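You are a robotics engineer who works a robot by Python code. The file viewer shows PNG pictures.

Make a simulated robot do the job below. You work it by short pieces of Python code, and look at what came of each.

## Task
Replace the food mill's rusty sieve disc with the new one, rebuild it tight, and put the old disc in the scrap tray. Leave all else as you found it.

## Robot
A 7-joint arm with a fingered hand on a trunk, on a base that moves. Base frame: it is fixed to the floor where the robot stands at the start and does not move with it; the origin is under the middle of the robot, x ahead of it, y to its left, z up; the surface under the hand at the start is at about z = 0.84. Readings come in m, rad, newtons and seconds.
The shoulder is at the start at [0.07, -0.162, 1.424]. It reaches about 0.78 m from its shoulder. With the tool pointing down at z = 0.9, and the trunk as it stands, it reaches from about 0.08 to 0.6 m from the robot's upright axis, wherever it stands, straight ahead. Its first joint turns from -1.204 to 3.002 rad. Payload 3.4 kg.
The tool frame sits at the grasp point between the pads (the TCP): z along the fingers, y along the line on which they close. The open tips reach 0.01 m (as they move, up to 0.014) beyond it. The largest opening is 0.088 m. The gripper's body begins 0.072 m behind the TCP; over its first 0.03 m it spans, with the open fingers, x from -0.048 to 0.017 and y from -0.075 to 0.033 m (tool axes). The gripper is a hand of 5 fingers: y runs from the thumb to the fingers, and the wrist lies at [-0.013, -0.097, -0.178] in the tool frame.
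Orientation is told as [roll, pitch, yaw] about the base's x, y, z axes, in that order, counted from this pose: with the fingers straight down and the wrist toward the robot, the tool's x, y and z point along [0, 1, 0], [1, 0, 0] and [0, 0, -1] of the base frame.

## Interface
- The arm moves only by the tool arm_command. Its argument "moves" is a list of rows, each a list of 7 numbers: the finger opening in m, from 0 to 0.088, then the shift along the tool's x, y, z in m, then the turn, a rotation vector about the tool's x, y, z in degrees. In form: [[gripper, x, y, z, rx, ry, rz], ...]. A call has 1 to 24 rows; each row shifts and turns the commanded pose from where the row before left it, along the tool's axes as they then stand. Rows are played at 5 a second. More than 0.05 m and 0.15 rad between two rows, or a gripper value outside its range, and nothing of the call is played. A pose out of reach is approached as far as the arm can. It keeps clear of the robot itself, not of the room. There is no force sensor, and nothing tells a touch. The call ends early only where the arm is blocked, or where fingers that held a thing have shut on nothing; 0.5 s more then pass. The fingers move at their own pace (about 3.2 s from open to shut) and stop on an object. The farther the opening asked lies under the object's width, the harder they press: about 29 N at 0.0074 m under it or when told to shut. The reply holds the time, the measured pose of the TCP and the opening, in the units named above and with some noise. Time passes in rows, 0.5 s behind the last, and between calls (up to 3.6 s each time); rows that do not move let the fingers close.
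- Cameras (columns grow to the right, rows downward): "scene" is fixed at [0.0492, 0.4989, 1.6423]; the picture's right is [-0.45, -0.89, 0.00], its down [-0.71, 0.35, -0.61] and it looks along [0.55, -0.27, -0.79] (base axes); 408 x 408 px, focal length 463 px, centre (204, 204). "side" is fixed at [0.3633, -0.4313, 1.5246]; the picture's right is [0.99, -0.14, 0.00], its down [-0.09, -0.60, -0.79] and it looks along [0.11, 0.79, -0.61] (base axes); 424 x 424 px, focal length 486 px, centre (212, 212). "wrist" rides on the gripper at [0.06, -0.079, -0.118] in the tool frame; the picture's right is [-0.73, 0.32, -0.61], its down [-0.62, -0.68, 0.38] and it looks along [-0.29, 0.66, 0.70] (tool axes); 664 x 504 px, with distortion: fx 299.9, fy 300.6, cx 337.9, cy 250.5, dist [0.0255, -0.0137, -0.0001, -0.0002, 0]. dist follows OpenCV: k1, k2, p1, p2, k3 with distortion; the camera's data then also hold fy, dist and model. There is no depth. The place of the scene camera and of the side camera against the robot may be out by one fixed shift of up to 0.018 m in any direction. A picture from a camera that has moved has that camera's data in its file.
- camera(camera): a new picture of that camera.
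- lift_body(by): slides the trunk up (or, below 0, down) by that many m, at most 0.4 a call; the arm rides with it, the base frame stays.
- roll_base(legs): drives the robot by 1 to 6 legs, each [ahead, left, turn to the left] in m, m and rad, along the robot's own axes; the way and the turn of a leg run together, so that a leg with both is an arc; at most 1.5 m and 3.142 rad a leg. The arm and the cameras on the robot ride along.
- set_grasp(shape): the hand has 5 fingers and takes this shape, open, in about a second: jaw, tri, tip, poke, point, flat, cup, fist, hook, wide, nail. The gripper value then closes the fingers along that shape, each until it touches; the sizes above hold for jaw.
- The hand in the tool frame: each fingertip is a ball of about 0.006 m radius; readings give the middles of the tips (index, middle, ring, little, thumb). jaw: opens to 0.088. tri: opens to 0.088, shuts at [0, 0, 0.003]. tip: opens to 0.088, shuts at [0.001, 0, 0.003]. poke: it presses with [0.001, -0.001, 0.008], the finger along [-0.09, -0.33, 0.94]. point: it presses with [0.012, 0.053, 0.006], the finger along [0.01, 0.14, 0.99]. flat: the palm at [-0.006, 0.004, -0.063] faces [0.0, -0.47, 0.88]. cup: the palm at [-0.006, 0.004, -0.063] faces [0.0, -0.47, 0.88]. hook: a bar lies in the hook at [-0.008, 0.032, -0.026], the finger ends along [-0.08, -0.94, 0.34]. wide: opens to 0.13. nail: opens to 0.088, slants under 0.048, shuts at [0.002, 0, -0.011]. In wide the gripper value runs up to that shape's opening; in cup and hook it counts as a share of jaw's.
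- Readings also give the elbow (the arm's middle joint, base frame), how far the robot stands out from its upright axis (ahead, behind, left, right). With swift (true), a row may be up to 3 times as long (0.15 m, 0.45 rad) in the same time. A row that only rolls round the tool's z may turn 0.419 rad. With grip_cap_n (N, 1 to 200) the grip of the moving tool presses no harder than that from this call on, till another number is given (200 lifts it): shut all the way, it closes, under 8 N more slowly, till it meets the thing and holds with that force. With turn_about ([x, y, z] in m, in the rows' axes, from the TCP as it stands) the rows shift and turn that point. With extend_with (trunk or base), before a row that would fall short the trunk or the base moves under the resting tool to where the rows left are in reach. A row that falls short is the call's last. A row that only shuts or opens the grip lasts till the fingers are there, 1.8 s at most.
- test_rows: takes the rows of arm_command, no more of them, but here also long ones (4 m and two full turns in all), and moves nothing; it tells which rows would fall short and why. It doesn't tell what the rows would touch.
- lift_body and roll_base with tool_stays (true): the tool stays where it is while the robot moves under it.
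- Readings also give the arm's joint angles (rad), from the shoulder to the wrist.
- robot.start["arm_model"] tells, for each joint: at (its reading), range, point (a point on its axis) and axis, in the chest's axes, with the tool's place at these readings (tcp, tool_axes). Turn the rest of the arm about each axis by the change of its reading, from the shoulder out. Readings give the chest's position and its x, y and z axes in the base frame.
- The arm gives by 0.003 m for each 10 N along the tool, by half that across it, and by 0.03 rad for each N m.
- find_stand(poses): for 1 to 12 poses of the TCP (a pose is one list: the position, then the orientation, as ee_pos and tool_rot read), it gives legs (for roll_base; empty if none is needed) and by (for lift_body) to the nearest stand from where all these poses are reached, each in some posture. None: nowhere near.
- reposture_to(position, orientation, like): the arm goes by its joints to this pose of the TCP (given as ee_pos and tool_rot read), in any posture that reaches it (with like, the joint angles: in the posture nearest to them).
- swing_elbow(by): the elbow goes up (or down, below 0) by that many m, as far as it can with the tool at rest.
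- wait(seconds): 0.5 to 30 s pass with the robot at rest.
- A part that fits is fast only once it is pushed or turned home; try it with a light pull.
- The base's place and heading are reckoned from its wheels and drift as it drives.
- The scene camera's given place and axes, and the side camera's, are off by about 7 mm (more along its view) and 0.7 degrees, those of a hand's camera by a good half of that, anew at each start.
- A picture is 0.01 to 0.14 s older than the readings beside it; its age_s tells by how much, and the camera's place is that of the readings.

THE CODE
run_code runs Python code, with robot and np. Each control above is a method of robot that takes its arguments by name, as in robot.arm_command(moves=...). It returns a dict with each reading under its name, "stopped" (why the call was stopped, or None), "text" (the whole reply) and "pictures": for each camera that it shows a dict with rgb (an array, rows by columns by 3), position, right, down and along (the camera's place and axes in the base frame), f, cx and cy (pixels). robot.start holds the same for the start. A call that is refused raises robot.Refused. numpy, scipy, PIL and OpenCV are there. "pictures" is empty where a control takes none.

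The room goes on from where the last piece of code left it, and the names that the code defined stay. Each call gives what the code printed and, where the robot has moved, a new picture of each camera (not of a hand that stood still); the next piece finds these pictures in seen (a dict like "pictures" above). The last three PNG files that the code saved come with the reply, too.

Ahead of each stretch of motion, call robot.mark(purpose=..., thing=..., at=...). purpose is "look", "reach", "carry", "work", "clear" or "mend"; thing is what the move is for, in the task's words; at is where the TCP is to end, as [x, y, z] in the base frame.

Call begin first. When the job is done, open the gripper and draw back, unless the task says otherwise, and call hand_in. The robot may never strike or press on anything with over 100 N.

Request:
begin()

```text
The code runs in /workdir/runs/start0.
time: 0.0
ee_pos: [0.4772, -0.0664, 1.0245]
tool_rot: [0.002, 0.001, 0.0]
width: 0.0879
shape: jaw
fingertips: [[0.0048, 0.0497, 0.002], [-0.0095, 0.0507, 0.0034], [-0.0232, 0.0506, 0.0005], [-0.0361, 0.0476, -0.0158], [0.0003, -0.0509, 0.001]]
joint angles: [0.271, 0.267, -0.585, 1.852, 0.002, -1.395, 0.637]
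elbow: [0.1751, -0.2306, 1.1369]
trunk travel left (down, up): [-0.91, 0.03]
robot x, y, heading: [0.001, -0.0041, -0.005]
stands out: [0.541, 0.261, 0.261, 0.296]
chest position: [0.0002, -0.0026, 1.4242]
chest axes: [[1.0, 0.0, -0.0004], [0.0, 1.0, 0.0011], [0.0004, -0.0011, 1.0]]
at 0 s; pictures: scene, wrist, side
```

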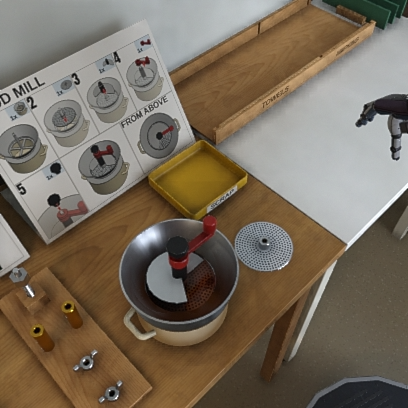

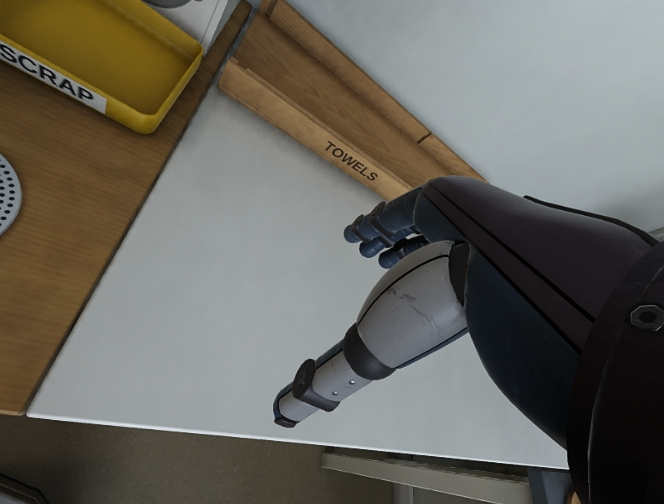

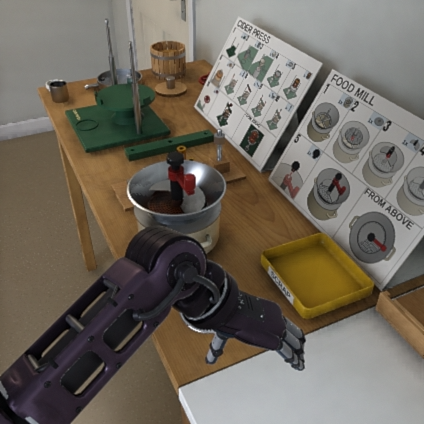

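```python
from PIL import Image
import cv2, json
print(robot.start.keys())
for k,v in robot.start['pictures'].items():
    print(k, {a:b for a,b in v.items() if a!='rgb'})
print(robot.start['arm_model'])
def crop(pic, box, s, name):
    im = Image.fromarray(np.asarray(pic['rgb']).astype(np.uint8)).crop(box)
    im = im.resize((int(im.width*s), int(im.height*s)), Image.LANCZOS); im.save(name)
P=robot.start['pictures']
crop(P['scene'],(0,10,210,250),5,'a.png')
crop(P['side'],(260,50,424,300),5,'b.png')
crop(P['scene'],(105,190,305,360),6,'c.png')
```

```text
dict_keys(['stopped', 'text', 'time', 'ee_pos', 'tool_rot', 'width', 'shape', 'fingertips', 'joint angles', 'elbow', 'trunk travel left (down, up)', 'robot x, y, heading', 'stands out', 'chest position', 'chest axes', 'pictures', 'arm_model'])
scene {'position': array([0.0492, 0.4989, 1.6423]), 'right': array([-0.4475, -0.8943,  0.    ]), 'down': array([-0.7083,  0.3544, -0.6105]), 'along': array([ 0.546 , -0.2732, -0.792 ]), 'f': 462.7, 'cx': 204.0, 'cy': 204.0, 'age_s': 0.108}
wrist {'position': array([ 0.3981, -0.0066,  1.1433]), 'right': array([ 0.3223, -0.7275,  0.6058]), 'down': array([-0.6809, -0.6226, -0.3855]), 'along': array([ 0.6576, -0.2882, -0.696 ]), 'f': 299.9, 'cx': 337.9, 'cy': 250.5, 'fy': 300.6, 'dist': array([ 0.0255, -0.0137, -0.0001, -0.0002,  0.    ]), 'model': 'radial', 'age_s': 0.09}
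side {'position': array([ 0.3633, -0.4313,  1.5246]), 'right': array([ 0.99  , -0.1411,  0.    ]), 'down': array([-0.0858, -0.6022, -0.7937]), 'along': array([ 0.112 ,  0.7858, -0.6083]), 'f': 485.6, 'cx': 212.0, 'cy': 212.0, 'age_s': 0.085}
{'at': [0.27035, 0.26686, -0.58556, 1.85179, 0.00192, -1.39504, 0.6367], 'range': [[-1.15192, 2.96706], [-0.40143, 2.56563], [-2.56563, 2.56563], [0.03491, 2.51327], [-2.86234, 2.86234], [-1.41372, 1.41372], [-3.00197, 3.00197]], 'point': [[0.0695, -0.0936, 0.0001], [0.0695, -0.1601, 0.0002], [0.0934, -0.1846, -0.0859], [0.1732, -0.2267, -0.2845], [0.2485, -0.1808, -0.2812], [0.3794, -0.0768, -0.2215], [0.4125, -0.0769, -0.2654]], 'axis': [[0.0, -1.0, 0.0011], [-0.9636, -0.0003, -0.2675], [0.258, -0.2648, -0.9291], [0.4737, -0.8035, 0.3605], [0.7374, 0.5857, 0.3364], [0.4746, -0.8037, 0.3588], [0.602, -0.001, -0.7985]], 'slides': [False, False, False, False, False, False, False], 'tcp': [0.4764, -0.0645, -0.3993], 'tool_axes': [[0.0001, 1.0, -0.0011], [1.0, -0.0001, 0.0003], [0.0003, -0.0011, -1.0]]}
at 0 s; pictures: a.png, b.png, c.png
```

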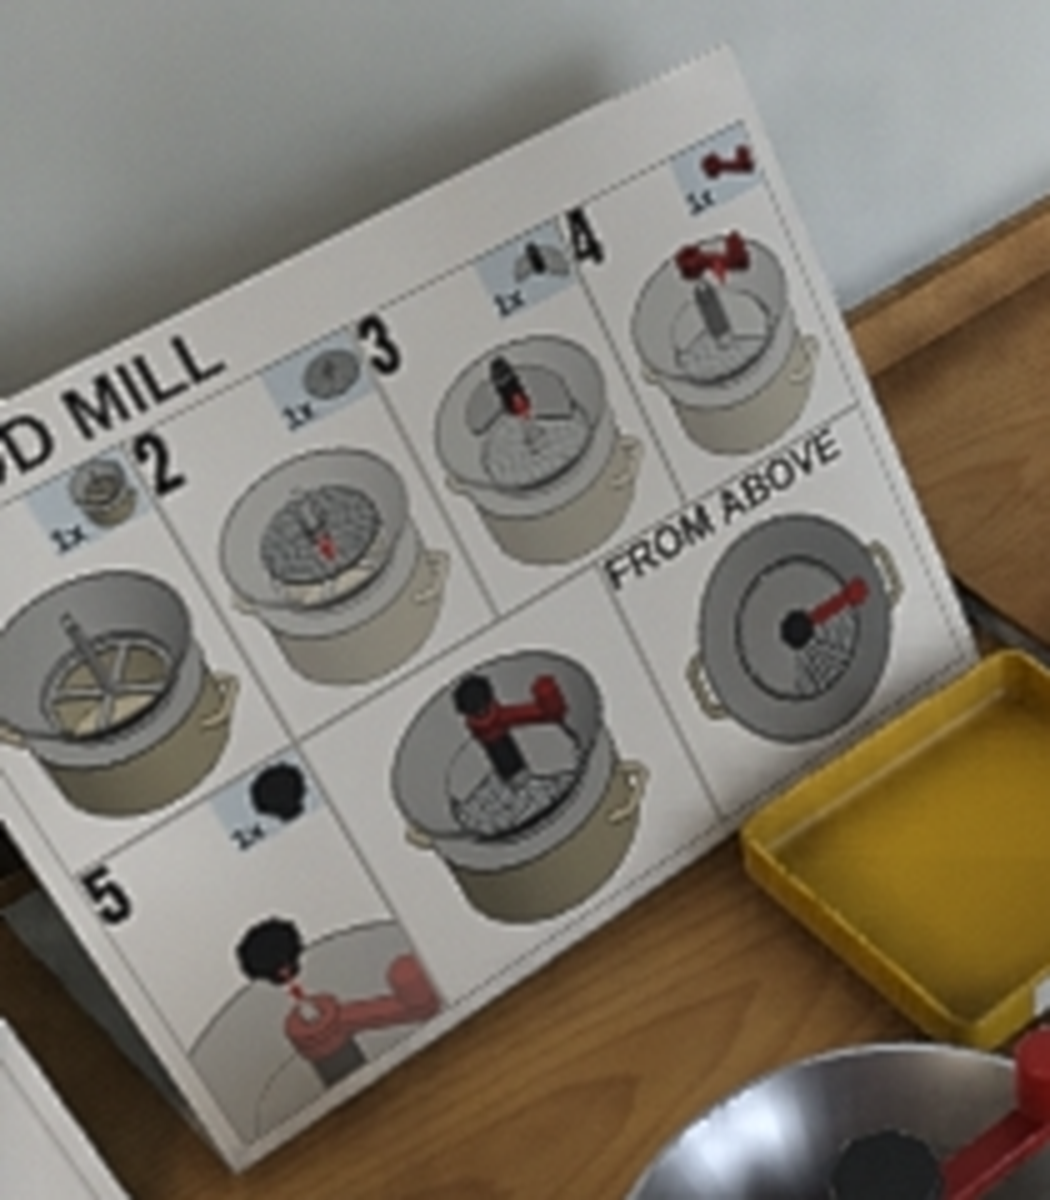

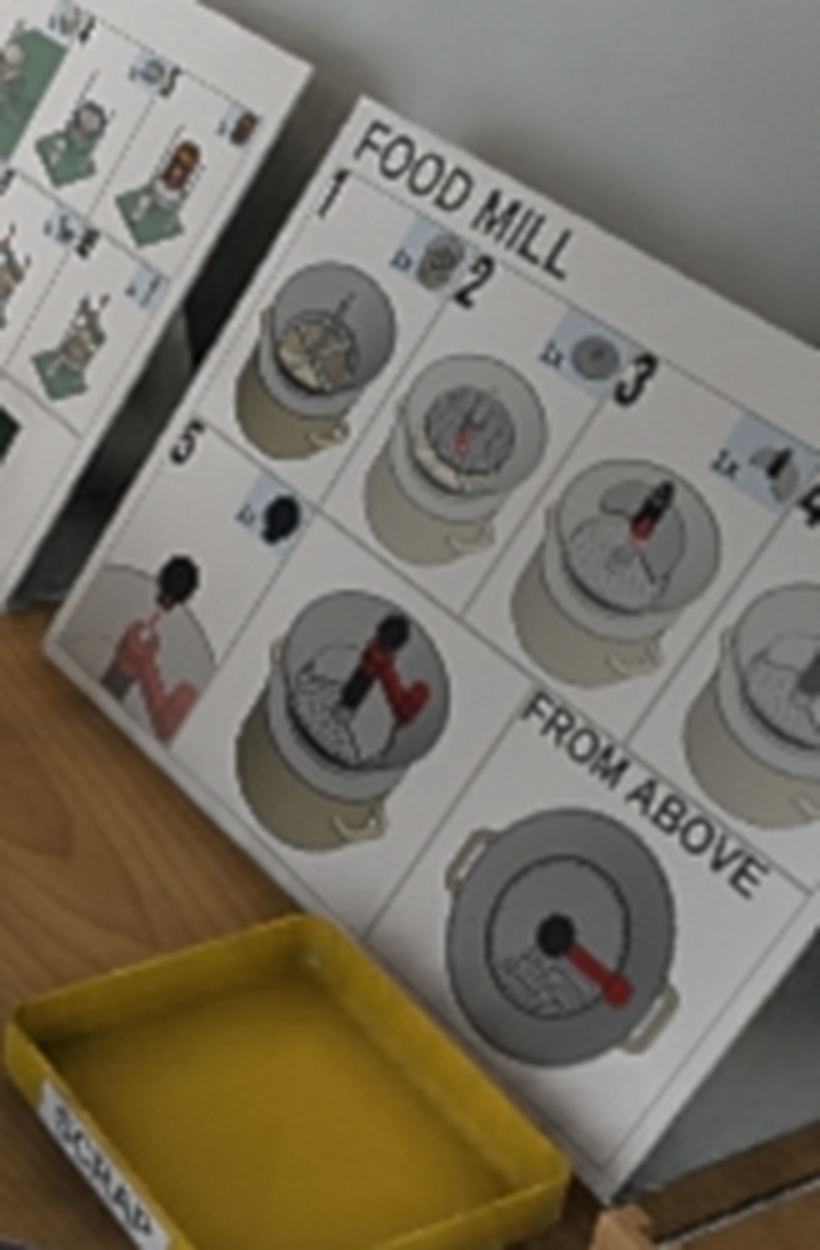

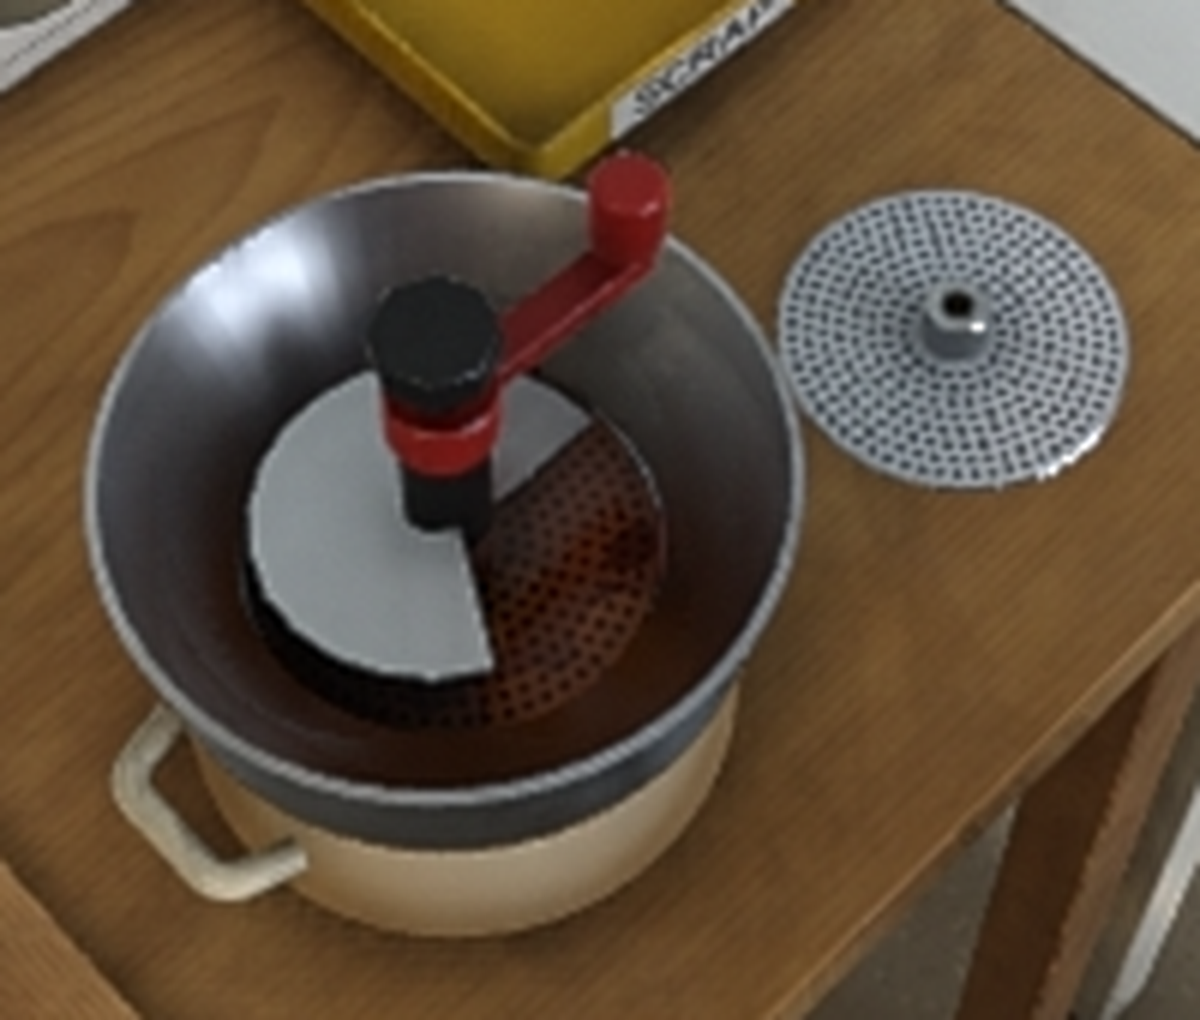

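```python
def avg(cam,n=8):
    ps=[robot.camera(camera=cam)['pictures'][cam] for i in range(n)]
    p=dict(ps[-1]); p['rgb']=np.mean([np.asarray(q['rgb'],float) for q in ps],0)
    for k in ['position','right','down','along']:
        p[k]=np.mean([q[k] for q in ps],0)
    return p
S0=avg('scene',12); D0=avg('side',12); W0=avg('wrist',6)
from PIL import ImageDraw
def crop(pic, box, s, name, pts=None, grid=0, gamma=1.0):
    a=np.asarray(pic['rgb'],float); a=255*(a/255)**gamma
    im = Image.fromarray(a.clip(0,255).astype(np.uint8)).crop(box)
    im = im.resize((int(im.width*s), int(im.height*s)), Image.BICUBIC)
    d=ImageDraw.Draw(im)
    if grid:
        for x in range((box[0]//grid+1)*grid, box[2], grid):
            d.line([((x-box[0])*s,0),((x-box[0])*s,8)],fill=(0,255,255)); d.text(((x-box[0])*s+2,8),str(x),fill=(0,255,255))
        for y in range((box[1]//grid+1)*grid, box[3], grid):
            d.line([(0,(y-box[1])*s),(8,(y-box[1])*s)],fill=(0,255,255)); d.text((10,(y-box[1])*s-4),str(y),fill=(0,255,255))
    if pts is not None:
        for p in pts:
            x,y=(p[0]-box[0])*s,(p[1]-box[1])*s
            d.ellipse([x-1.5,y-1.5,x+1.5,y+1.5],fill=(0,255,0))
    im.save(name)
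crop(D0,(115,135,245,265),8,'a.png',grid=10,gamma=0.7)
crop(S0,(150,205,230,315),10,'b.png',grid=10,gamma=0.7)
crop(S0,(20,150,110,240),11,'c.png',grid=10,gamma=0.8)
print(robot.camera(camera='side')['time'])
```

```text
Traceback (most recent call last):
  File "code2", line 28, in <module>
    print(robot.camera(camera='side')['time'])
          ~~~~~~~~~~~~~~~~~~~~~~~~~~~^^^^^^^^
KeyError: 'time'
at 0 s; pictures: a.png, b.png, c.png
```

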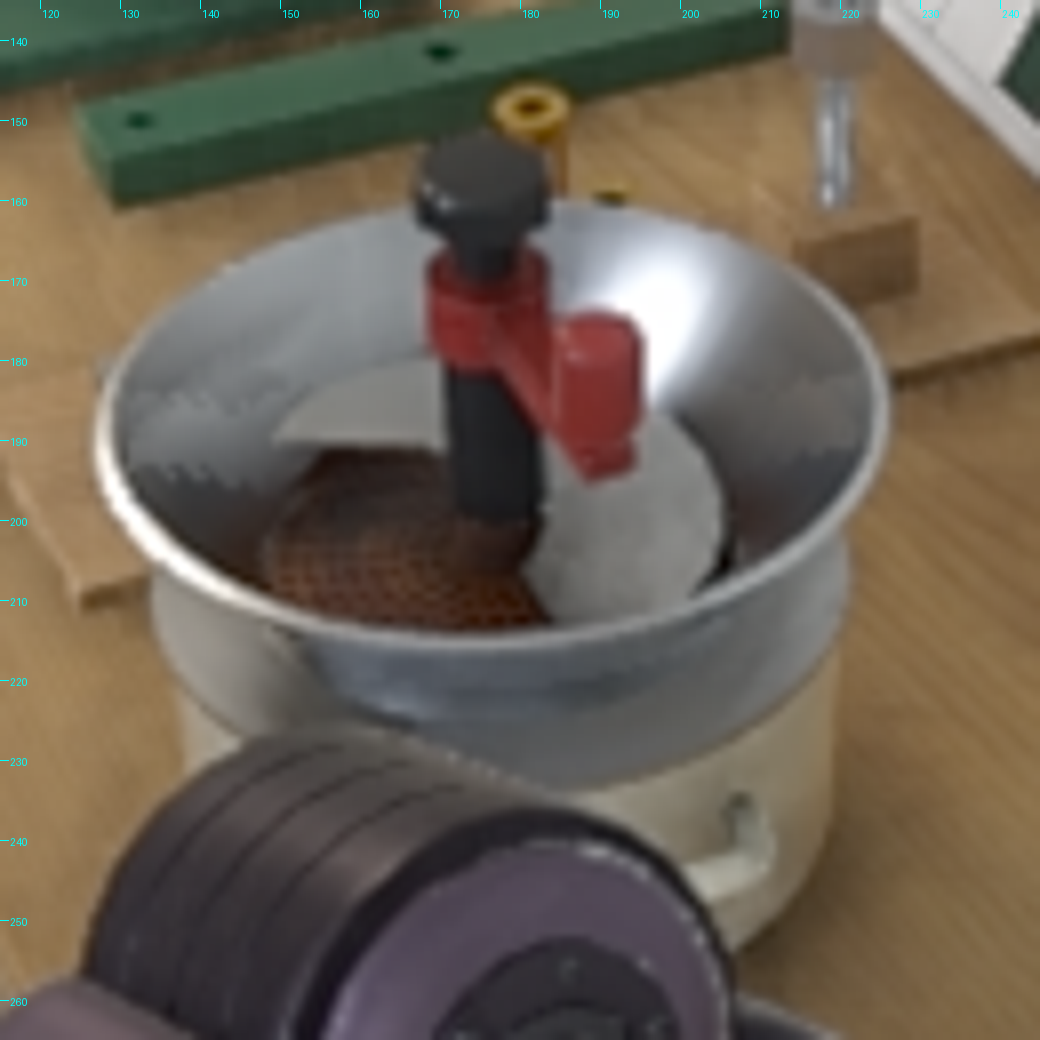

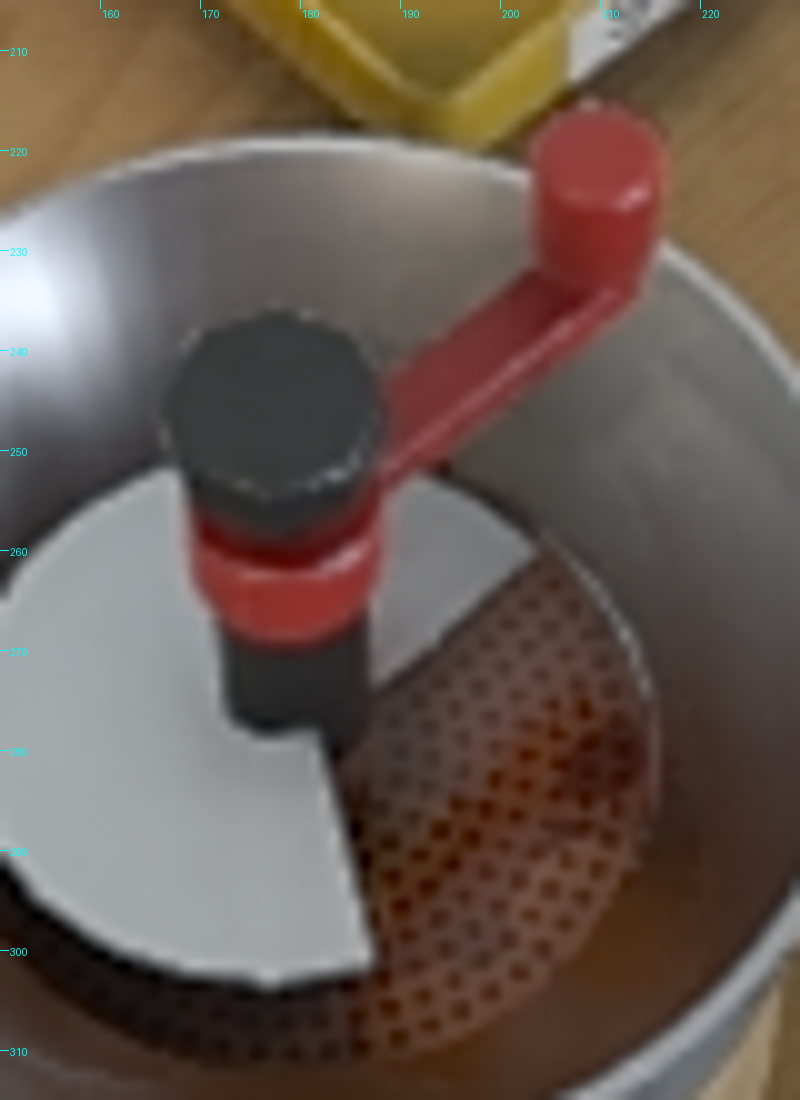

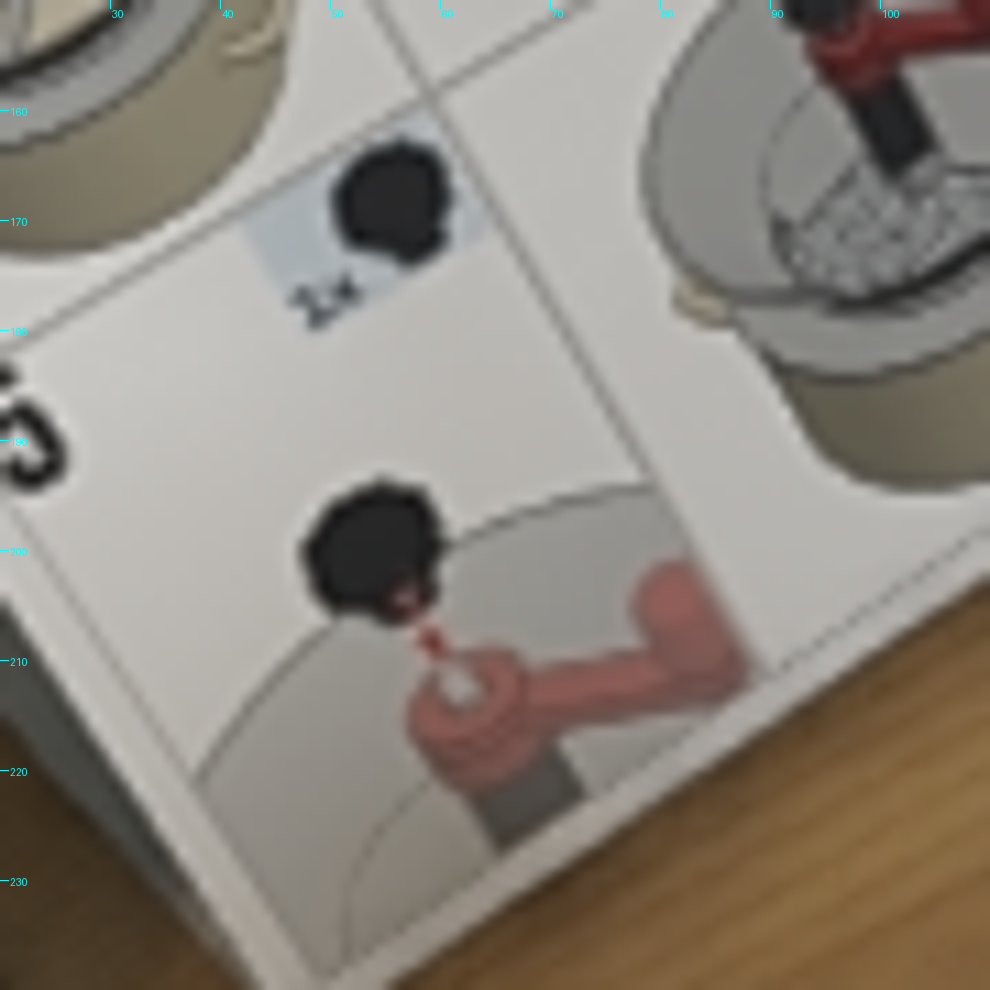

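```python
from scipy.spatial.transform import Rotation as Rot
from scipy.optimize import least_squares
def camR(p): 
    M=np.stack([p['right'],p['down'],p['along']],1); u,s,vt=np.linalg.svd(M); return u@vt
def ray(p,uv):
    if 'dist' in p:
        K=np.array([[p['f'],0,p['cx']],[0,p['fy'],p['cy']],[0,0,1]])
        xy=cv2.undistortPoints(np.array([[uv]],float),K,np.array(p['dist']))[0,0]
    else: xy=[(uv[0]-p['cx'])/p['f'],(uv[1]-p['cy'])/p['f']]
    d=camR(p)@np.array([xy[0],xy[1],1]); return np.array(p['position']),d/np.linalg.norm(d)
def proj(p,X):
    X=np.atleast_2d(X); c=(X-p['position'])@camR(p); x=c[:,0]/c[:,2]; y=c[:,1]/c[:,2]
    if 'dist' in p:
        k1,k2,p1,p2,k3=p['dist']; r=x*x+y*y; g=1+k1*r+k2*r*r
        x,y=x*g+2*p1*x*y+p2*(r+2*x*x), y*g+p1*(r+2*y*y)+2*p2*x*y
    return np.stack([p['cx']+p['f']*x,p['cy']+p.get('fy',p['f'])*y],1)
def tri(*obs):
    A=np.zeros((3,3));b=np.zeros(3);rs=[ray(*o) for o in obs]
    for o,d in rs:
        M=np.eye(3)-np.outer(d,d);A+=M;b+=M@o
    X=np.linalg.solve(A,b)
    return X.round(4),[round(float(np.linalg.norm(np.cross(X-o,d))),4) for o,d in rs]
def onz(p,uv,z):
    o,d=ray(p,uv); return (o+d*(z-o[2])/d[2]).round(4)
print('knob top',tri((S0,(177.5,245.3)),(D0,(175.3,156.2))))
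print('crank top',tri((S0,(209.8,220.5)),(D0,(189.8,177))))
print('tray c1',tri((S0,(202,140.5)),(D0,(322,233))))
print('tray c2',tri((S0,(149,175.5)),(D0,(261.5,254))))
print('table corner',tri((S0,(347,246)),(D0,(179,389)),(W0,(27,414))))
print('table corner',tri((S0,(347,246)),(D0,(179,389))))
print('disc', onz(S0,(263.8,246.5),.84), onz(S0,(235,246),.84),onz(S0,(293,247),.84))
def rect(p,quad,name,W=1200,H=1000):
    M=cv2.getPerspectiveTransform(np.float32(quad),np.float32([[0,0],[W,0],[W,H],[0,H]]))
    a=cv2.warpPerspective(np.float32(p['rgb']),M,(W,H),flags=cv2.INTER_LANCZOS4)
    Image.fromarray((a*1.4).clip(0,255).astype(np.uint8)).save(name)
crop(S0,(0,85,100,185),11,'a.png',grid=10,gamma=0.8)
crop(S0,(80,30,175,130),11,'b.png',grid=10,gamma=0.8)
crop(S0,(228,215,298,280),14,'c.png',grid=10,gamma=0.8)
```

```text
knob top (array([0.4063, 0.3654, 1.0485]), [0.0004, 0.0004])
crank top (array([0.4275, 0.2989, 1.0435]), [0.0006, 0.0006])
tray c1 (array([0.654 , 0.1983, 0.972 ]), [0.0044, 0.0044])
tray c2 (array([0.6135, 0.2999, 0.89  ]), [0.0617, 0.0617])
table corner (array([0.3796, 0.0121, 0.837 ]), [0.0063, 0.0063, 0.012])
table corner (array([0.374 , 0.0085, 0.8393]), [0.0005, 0.0005])
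disc [0.4494 0.1619 0.84  ] [0.4769 0.214  0.84  ] [0.4217 0.1092 0.84  ]
at 0 s; pictures: a.png, b.png, c.png
```

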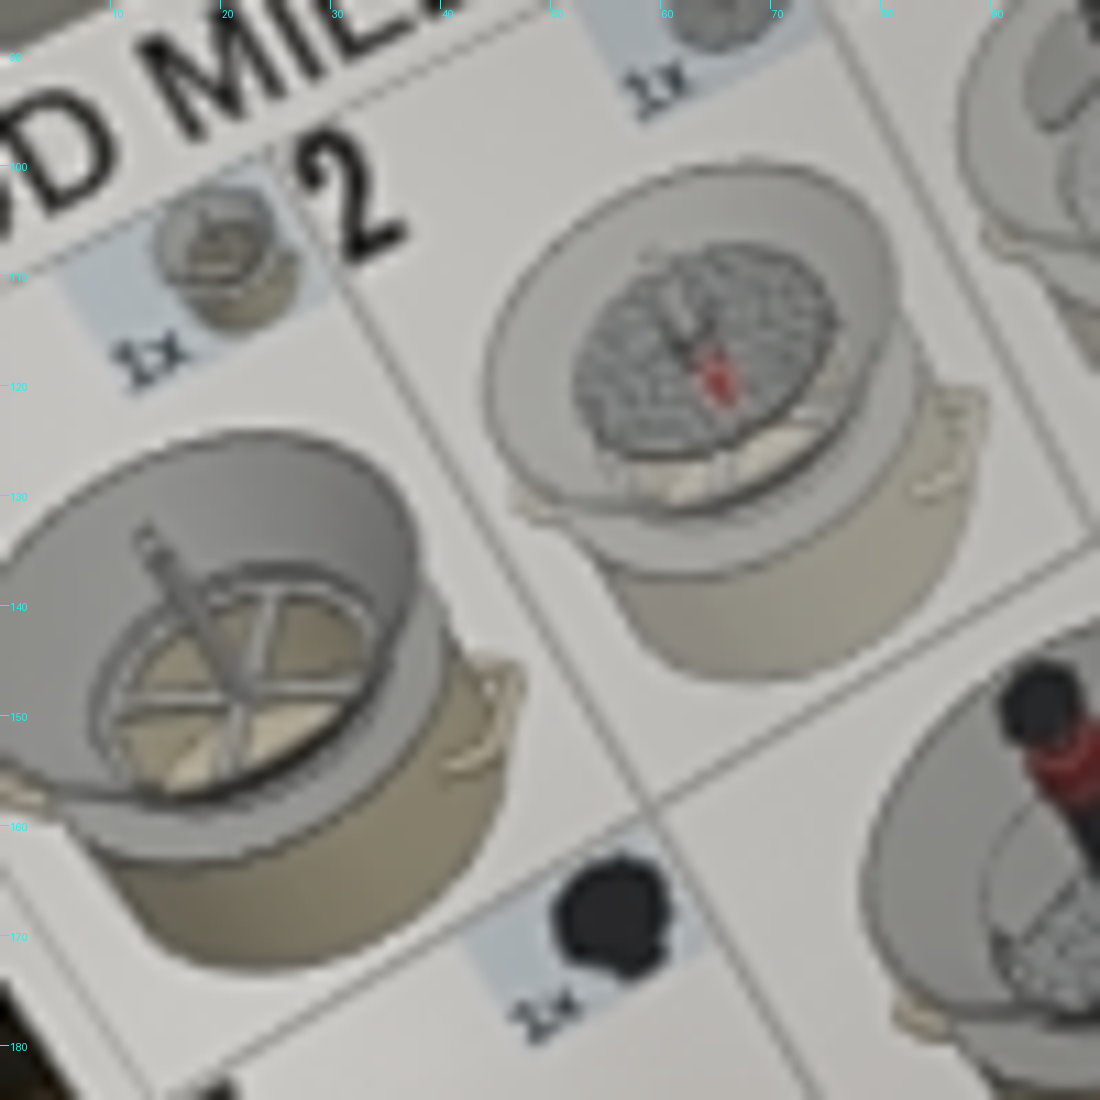

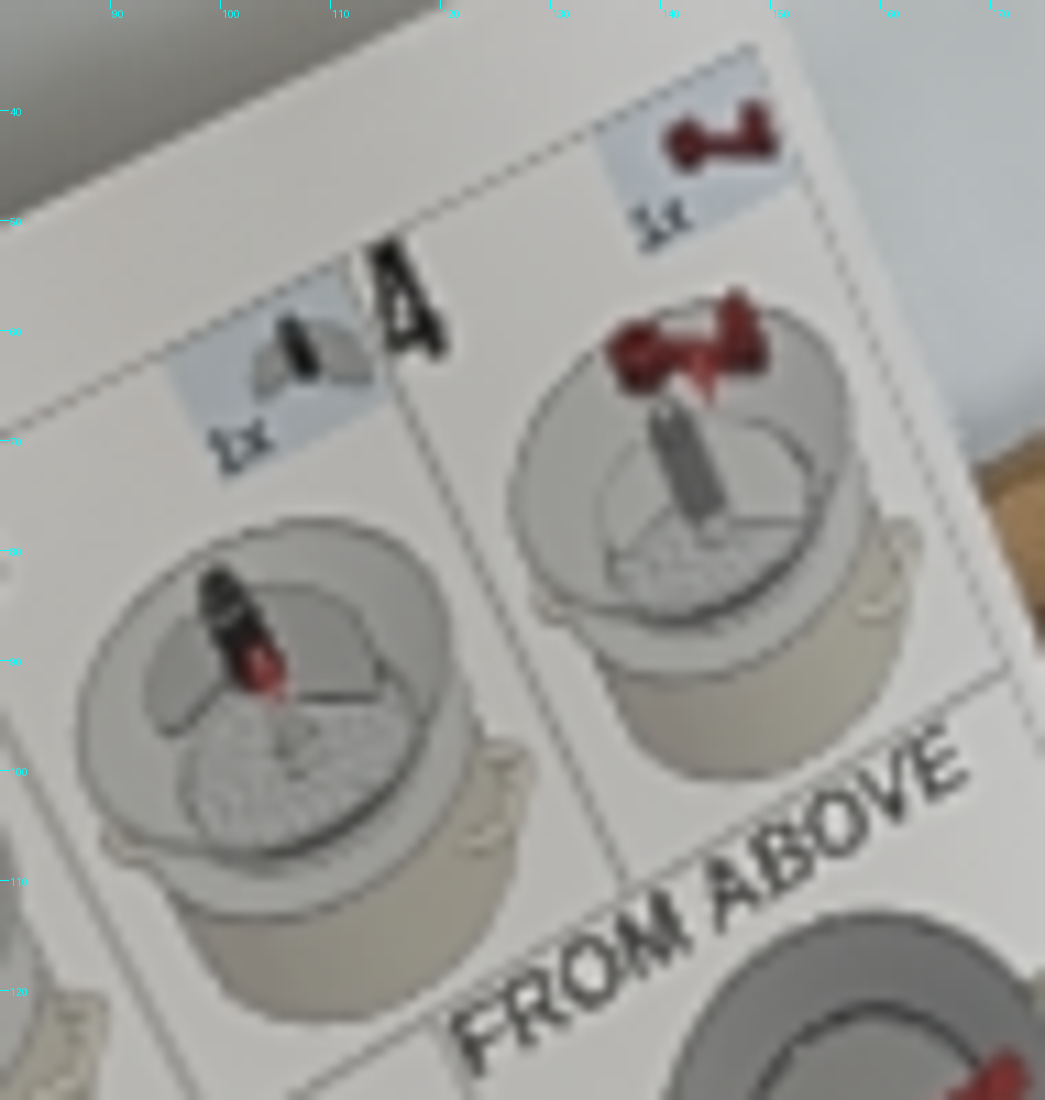

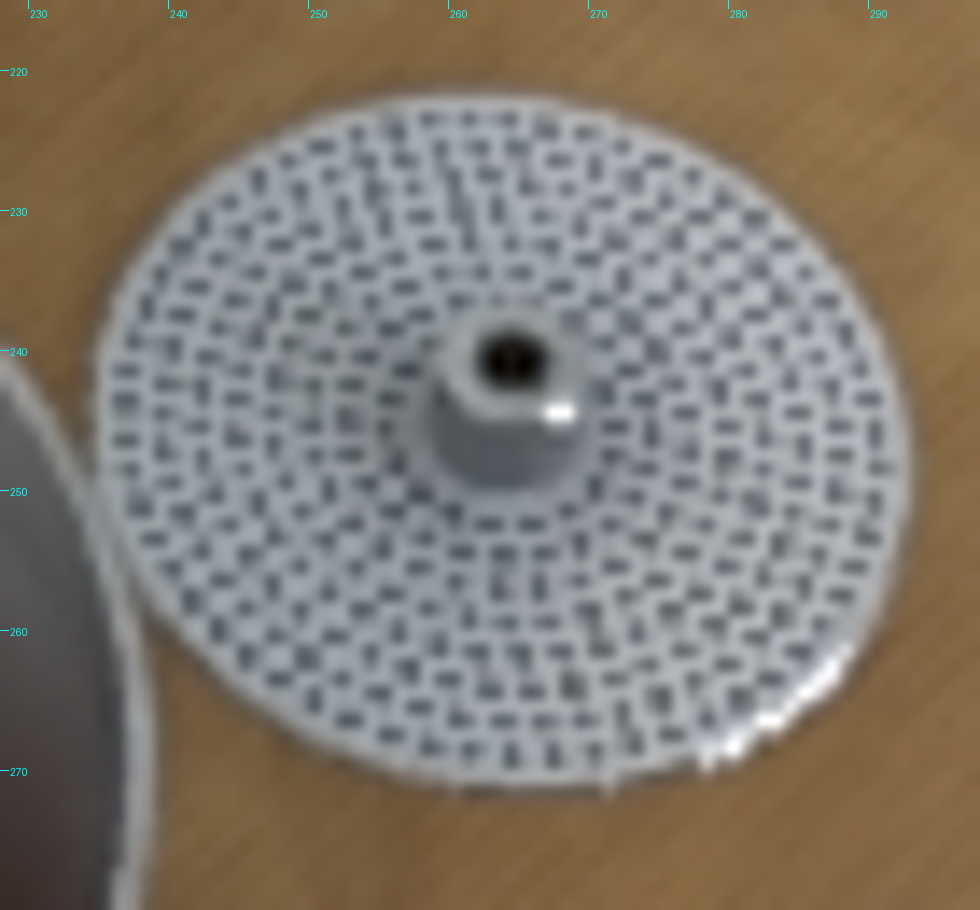

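```python
R0=np.array([[0,1,0],[1,0,0],[0,0,-1.]]).T
def toolR(rpy): return Rot.from_euler('xyz',rpy).as_matrix()@R0
def rpy_of(R): return Rot.from_matrix(R@R0.T).as_euler('xyz')
st=robot.start
def tips(r): return np.array(r['ee_pos'])+np.array(r['fingertips'])@toolR(r['tool_rot']).T
def ortho(p,z,name,xr=(0.1,0.95),yr=(-0.35,0.8),res=0.001):
    xs=np.arange(xr[1],xr[0],-res); ys=np.arange(yr[1],yr[0],-res)
    X,Y=np.meshgrid(xs,ys,indexing='ij'); uv=proj(p,np.stack([X.ravel(),Y.ravel(),np.full(X.size,z)],1))-0.5
    a=cv2.remap(np.float32(p['rgb']),uv[:,0].reshape(X.shape).astype('f'),uv[:,1].reshape(X.shape).astype('f'),cv2.INTER_CUBIC)
    im=Image.fromarray((255*(a.clip(0,255)/255)**.8).astype(np.uint8)); d=ImageDraw.Draw(im)
    g=0.1 if res>=0.0007 else 0.02
    for x in np.arange(np.ceil(xr[0]/g)*g,xr[1],g):
        d.line([(0,(xr[1]-x)/res),(im.width,(xr[1]-x)/res)],fill=(0,160,160)); d.text((2,(xr[1]-x)/res),'%.2f'%x,fill=(0,255,255))
    for y in np.arange(np.ceil(yr[0]/g)*g,yr[1],g):
        d.line([((yr[1]-y)/res,0),((yr[1]-y)/res,im.height)],fill=(0,160,160)); d.text(((yr[1]-y)/res+2,2),'%.2f'%y,fill=(0,255,255))
    im.save(name)
ortho(S0,0.84,'a.png')
crop(S0,(345,85,408,170),10,'t1.png',pts=proj(S0,tips(st)),grid=10,gamma=.7)
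crop(D0,(195,300,320,385),10,'t2.png',pts=proj(D0,tips(st)),grid=10,gamma=.7)
def hcat(names,out):
    ims=[Image.open(n) for n in names]; W=sum(i.width for i in ims);H=max(i.height for i in ims)
    o=Image.new('RGB',(W,H));x=0
    for i in ims:o.paste(i,(x,0));x+=i.width
    import os
    for n in names: os.remove(n)
    o.save(out)
hcat(['t1.png','t2.png'],'b.png')
crop(W0,(250,170,490,450),4,'c.png',pts=proj(W0,tips(st)),grid=20,gamma=.7)
```

```text
at 0 s; pictures: a.png, b.png, c.png
```

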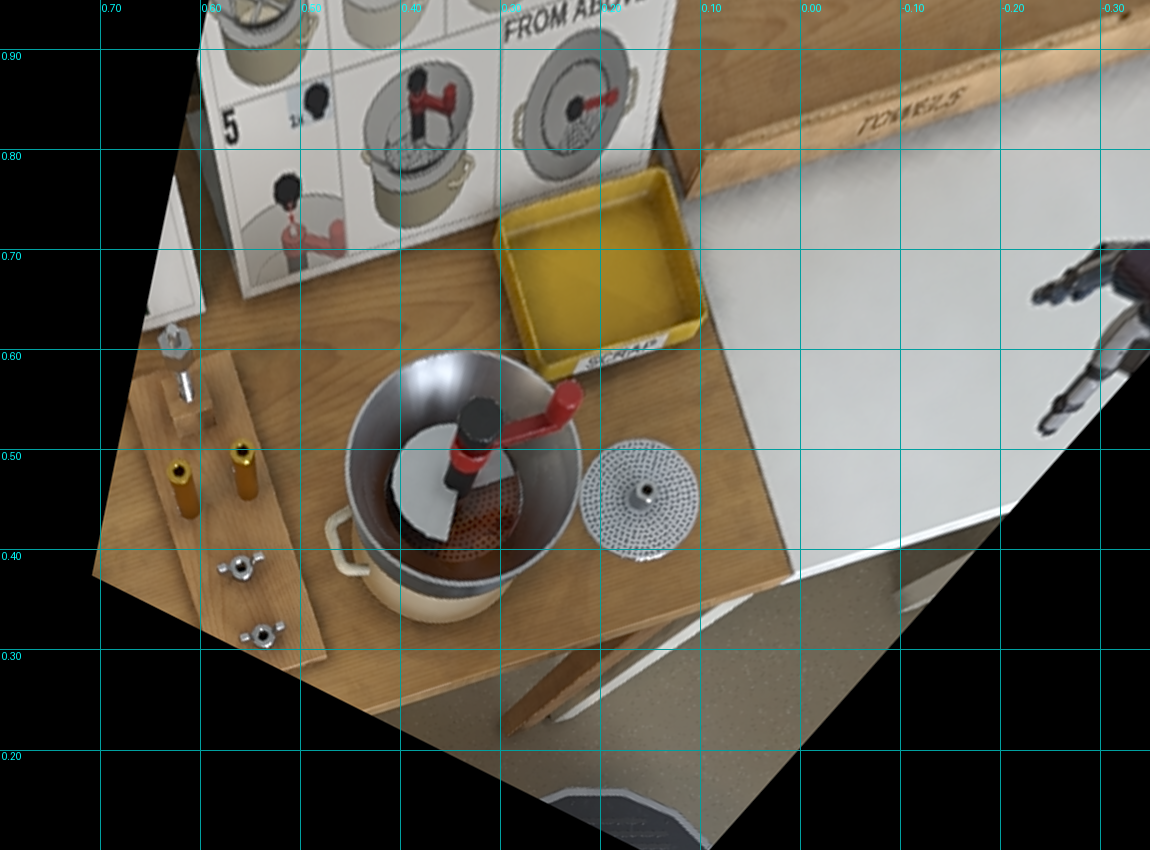

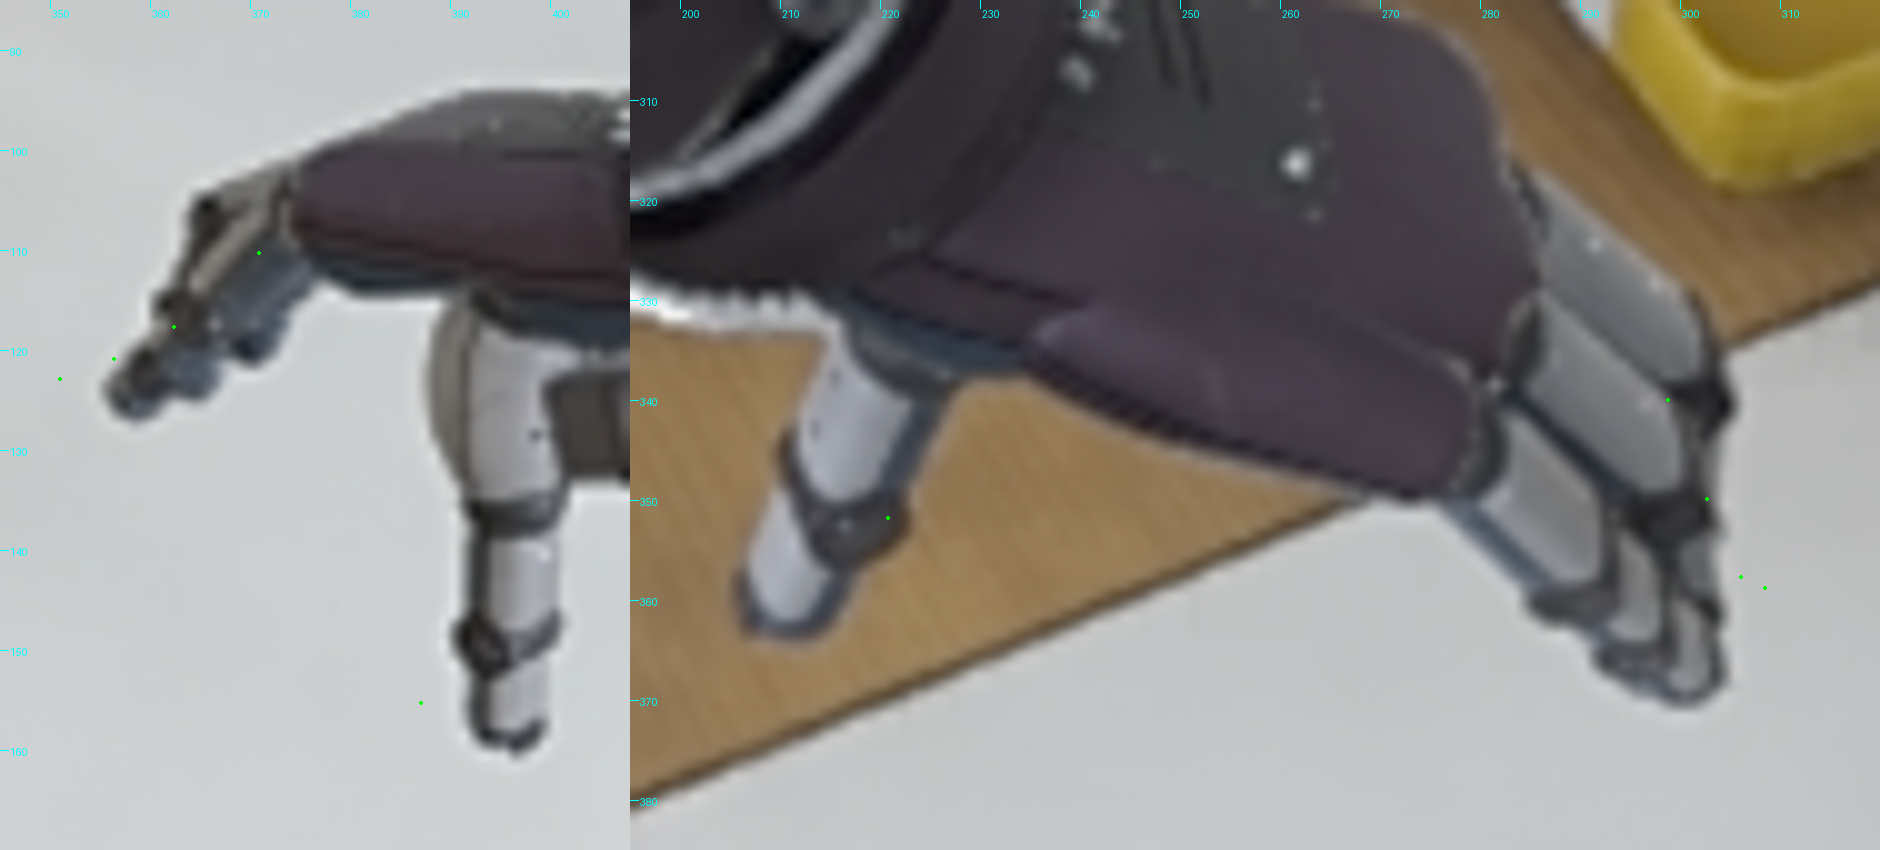

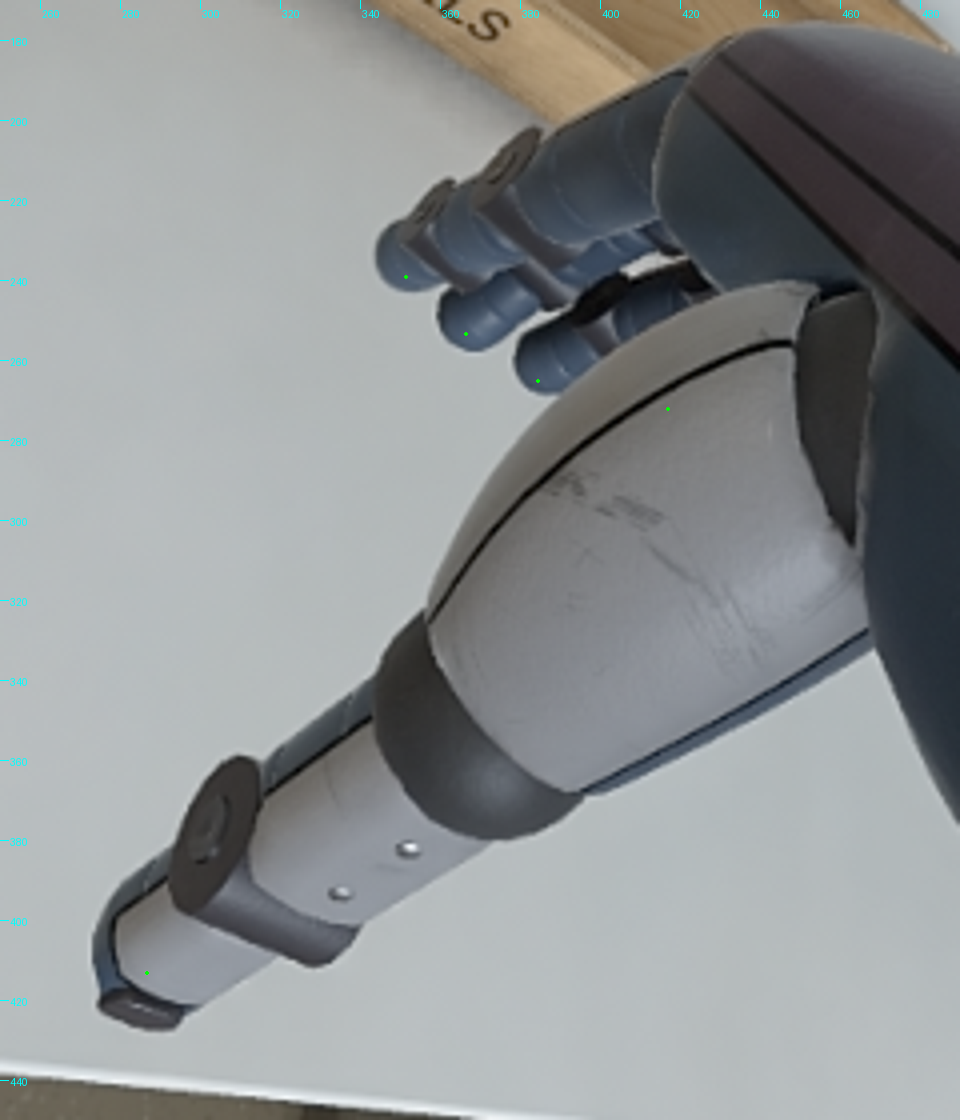

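```python
print(tri((S0,(395.7,156.8)),(D0,(210.8,358.8))), tips(st)[4])
AM=st['arm_model']; q0=np.array(AM['at']); qr=np.array(AM['range']); PT=np.array(AM['point']); AX=np.array(AM['axis']); AX/=np.linalg.norm(AX,axis=1)[:,None]
def rodr(a,t):
    K=np.array([[0,-a[2],a[1]],[a[2],0,-a[0]],[-a[1],a[0],0]]); return np.eye(3)+np.sin(t)*K+(1-np.cos(t))*K@K
def fk(q):
    R=np.eye(3);t=np.zeros(3);pts=[];axs=[]
    for i in range(7):
        pts.append(R@PT[i]+t);axs.append(R@AX[i])
        Ri=rodr(AX[i],q[i]-q0[i]); t=t+R@(PT[i]-Ri@PT[i]); R=R@Ri
    return R@np.array(AM['tcp'])+t,R@np.array(AM['tool_axes']).T,np.array(pts),np.array(axs)
def rowto(p,R,p2,R2,g):
    return [g]+list(R.T@(np.array(p2)-p))+list(np.degrees(Rot.from_matrix(R.T@R2).as_rotvec()))
p=np.array(st['ee_pos']);R=toolR(st['tool_rot'])
r=robot.test_rows(moves=[rowto(p,R,[0.42,-0.1,1.04],R,0.06)]+[[0.06,0,0,0,0,0,-15]]*14)
print(r)
r=robot.test_rows(moves=[rowto(p,R,[0.42,-0.1,1.04],R,0.06)]+[[0.06,0,0,0,0,0,15]]*14)
print(r['text'])
```

```text
(array([ 0.4136, -0.0755,  1.0258]), [0.0012, 0.0012]) [ 0.42629903 -0.066098    1.0235515 ]
{'stopped': None, 'text': 'every row is in reach\nfingertips at the last pose, as now bent (base frame): [[0.38, -0.128, 1.038], [0.372, -0.116, 1.037], [0.365, -0.104, 1.04], [0.36, -0.092, 1.056], [0.463, -0.074, 1.039]]', 'every row is in reach': '', 'fingertips at the last pose, as now bent (base frame)': [[0.38, -0.128, 1.038], [0.372, -0.116, 1.037], [0.365, -0.104, 1.04], [0.36, -0.092, 1.056], [0.463, -0.074, 1.039]], 'pictures': {}}
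would fall short: row 6, 7, 8, 9, 10, 11, 12, 13, 14, 15 (row 6: joint 6, 7 at its end (1 is at the shoulder); short by 0.002 m and 0.07 rad; another posture of the arm reaches the last pose; with extend_with the robot looks for a place from which the rows are in reach)
fingertips at the last pose, as now bent (base frame): [[0.375, -0.079, 1.038], [0.381, -0.066, 1.037], [0.388, -0.054, 1.04], [0.396, -0.044, 1.056], [0.463, -0.124, 1.039]]
at 0 s; pictures: scene, wrist, side
```

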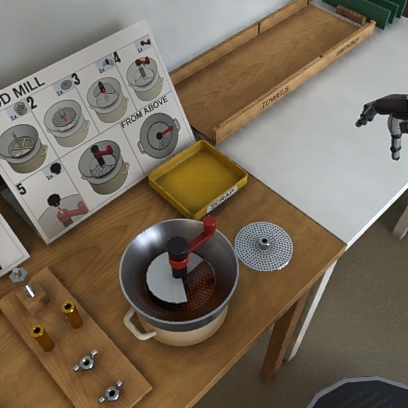

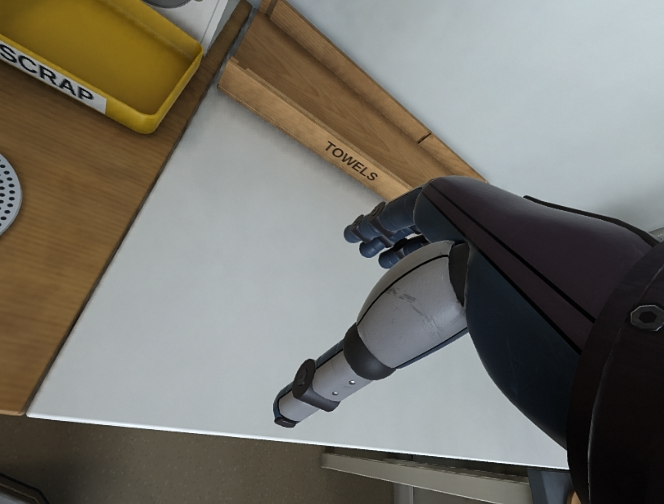

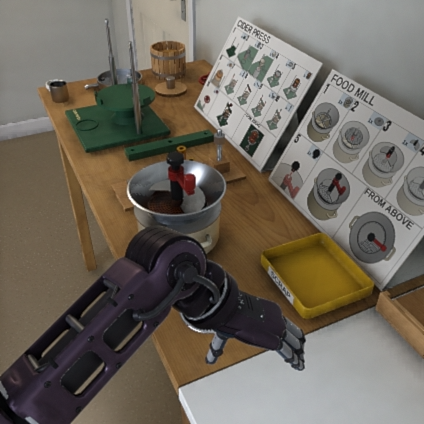

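```python
def circ(c,r,n=60): 
    t=np.linspace(0,2*np.pi,n,endpoint=False); return np.array(c)+r*np.stack([np.cos(t),np.sin(t),0*t],1)
def onzr(p,uv,z):
    o,d=ray(p,uv); return (o+d*(z-o[2])/d[2])
def fitcirc(obs,x0,fix={}):
    def f(x):
        x=x.copy()
        for k,v in fix.items(): x[k]=v
        return [np.linalg.norm(onzr(p,uv,x[2])[:2]-x[:2])-x[3] for p,uvs in obs for uv in uvs]
    s=least_squares(f,np.array(x0,float)); x=s.x
    for k,v in fix.items(): x[k]=v
    return x.round(4),np.abs(s.fun).max().round(4)
c6=lambda l:[(105+x/6,190+y/6) for x,y in l]; d8=lambda l:[(115+x/8,135+y/8) for x,y in l]
print('rim',fitcirc([(S0,c6([(84,500),(450,170),(805,480),(430,805),(180,715),(700,700)])),(D0,d8([(95,440),(890,405),(480,650),(620,203),(250,255)]))],[.4,.36,1,.09]))
print('disc',fitcirc([(S0,c6([(665,540),(590,425),(450,727),(580,675),(330,695)])),(D0,d8([(262,545),(290,490),(285,598)]))],[.4,.36,.93,.06]))
print('newdisc',fitcirc([(S0,[(228+x/14,215+y/14) for x,y in [(92,410),(480,92),(912,460),(520,790),(200,190),(800,720),(800,240),(200,670)]])],[.45,.16,.843,.06],{2:.843}))
ax=np.array([0.4063,0.3654])
def zon(p,uv,ax):
    o,d=ray(p,uv); t=(ax-o[:2])@d[:2]/(d[:2]@d[:2]); return round(o[2]+t*d[2],4)
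print('hub top',zon(S0,(228+513/14,215+362/14),np.array([.4495,.1625])))
pts=np.vstack([circ([*ax,1.0485],.016,24),circ([*ax,1.022],.0145,24),circ([*ax,1.006],.0145,24),circ([*ax,.955],.012,24)])
crop(D0,(155,145,205,220),12,'t1.png',pts=proj(D0,pts),grid=10,gamma=.6)
crop(S0,(160,225,210,300),12,'t2.png',pts=proj(S0,pts),grid=10,gamma=.6)
hcat(['t1.png','t2.png'],'a.png')
```

```text
rim (array([0.4069, 0.3655, 0.9813, 0.0981]), np.float64(0.0011))
disc (array([0.4027, 0.3654, 0.942 , 0.0557]), np.float64(0.0032))
newdisc (array([0.4491, 0.1628, 0.843 , 0.0599]), np.float64(0.0015))
hub top 0.8614
at 0 s; pictures: a.png
```

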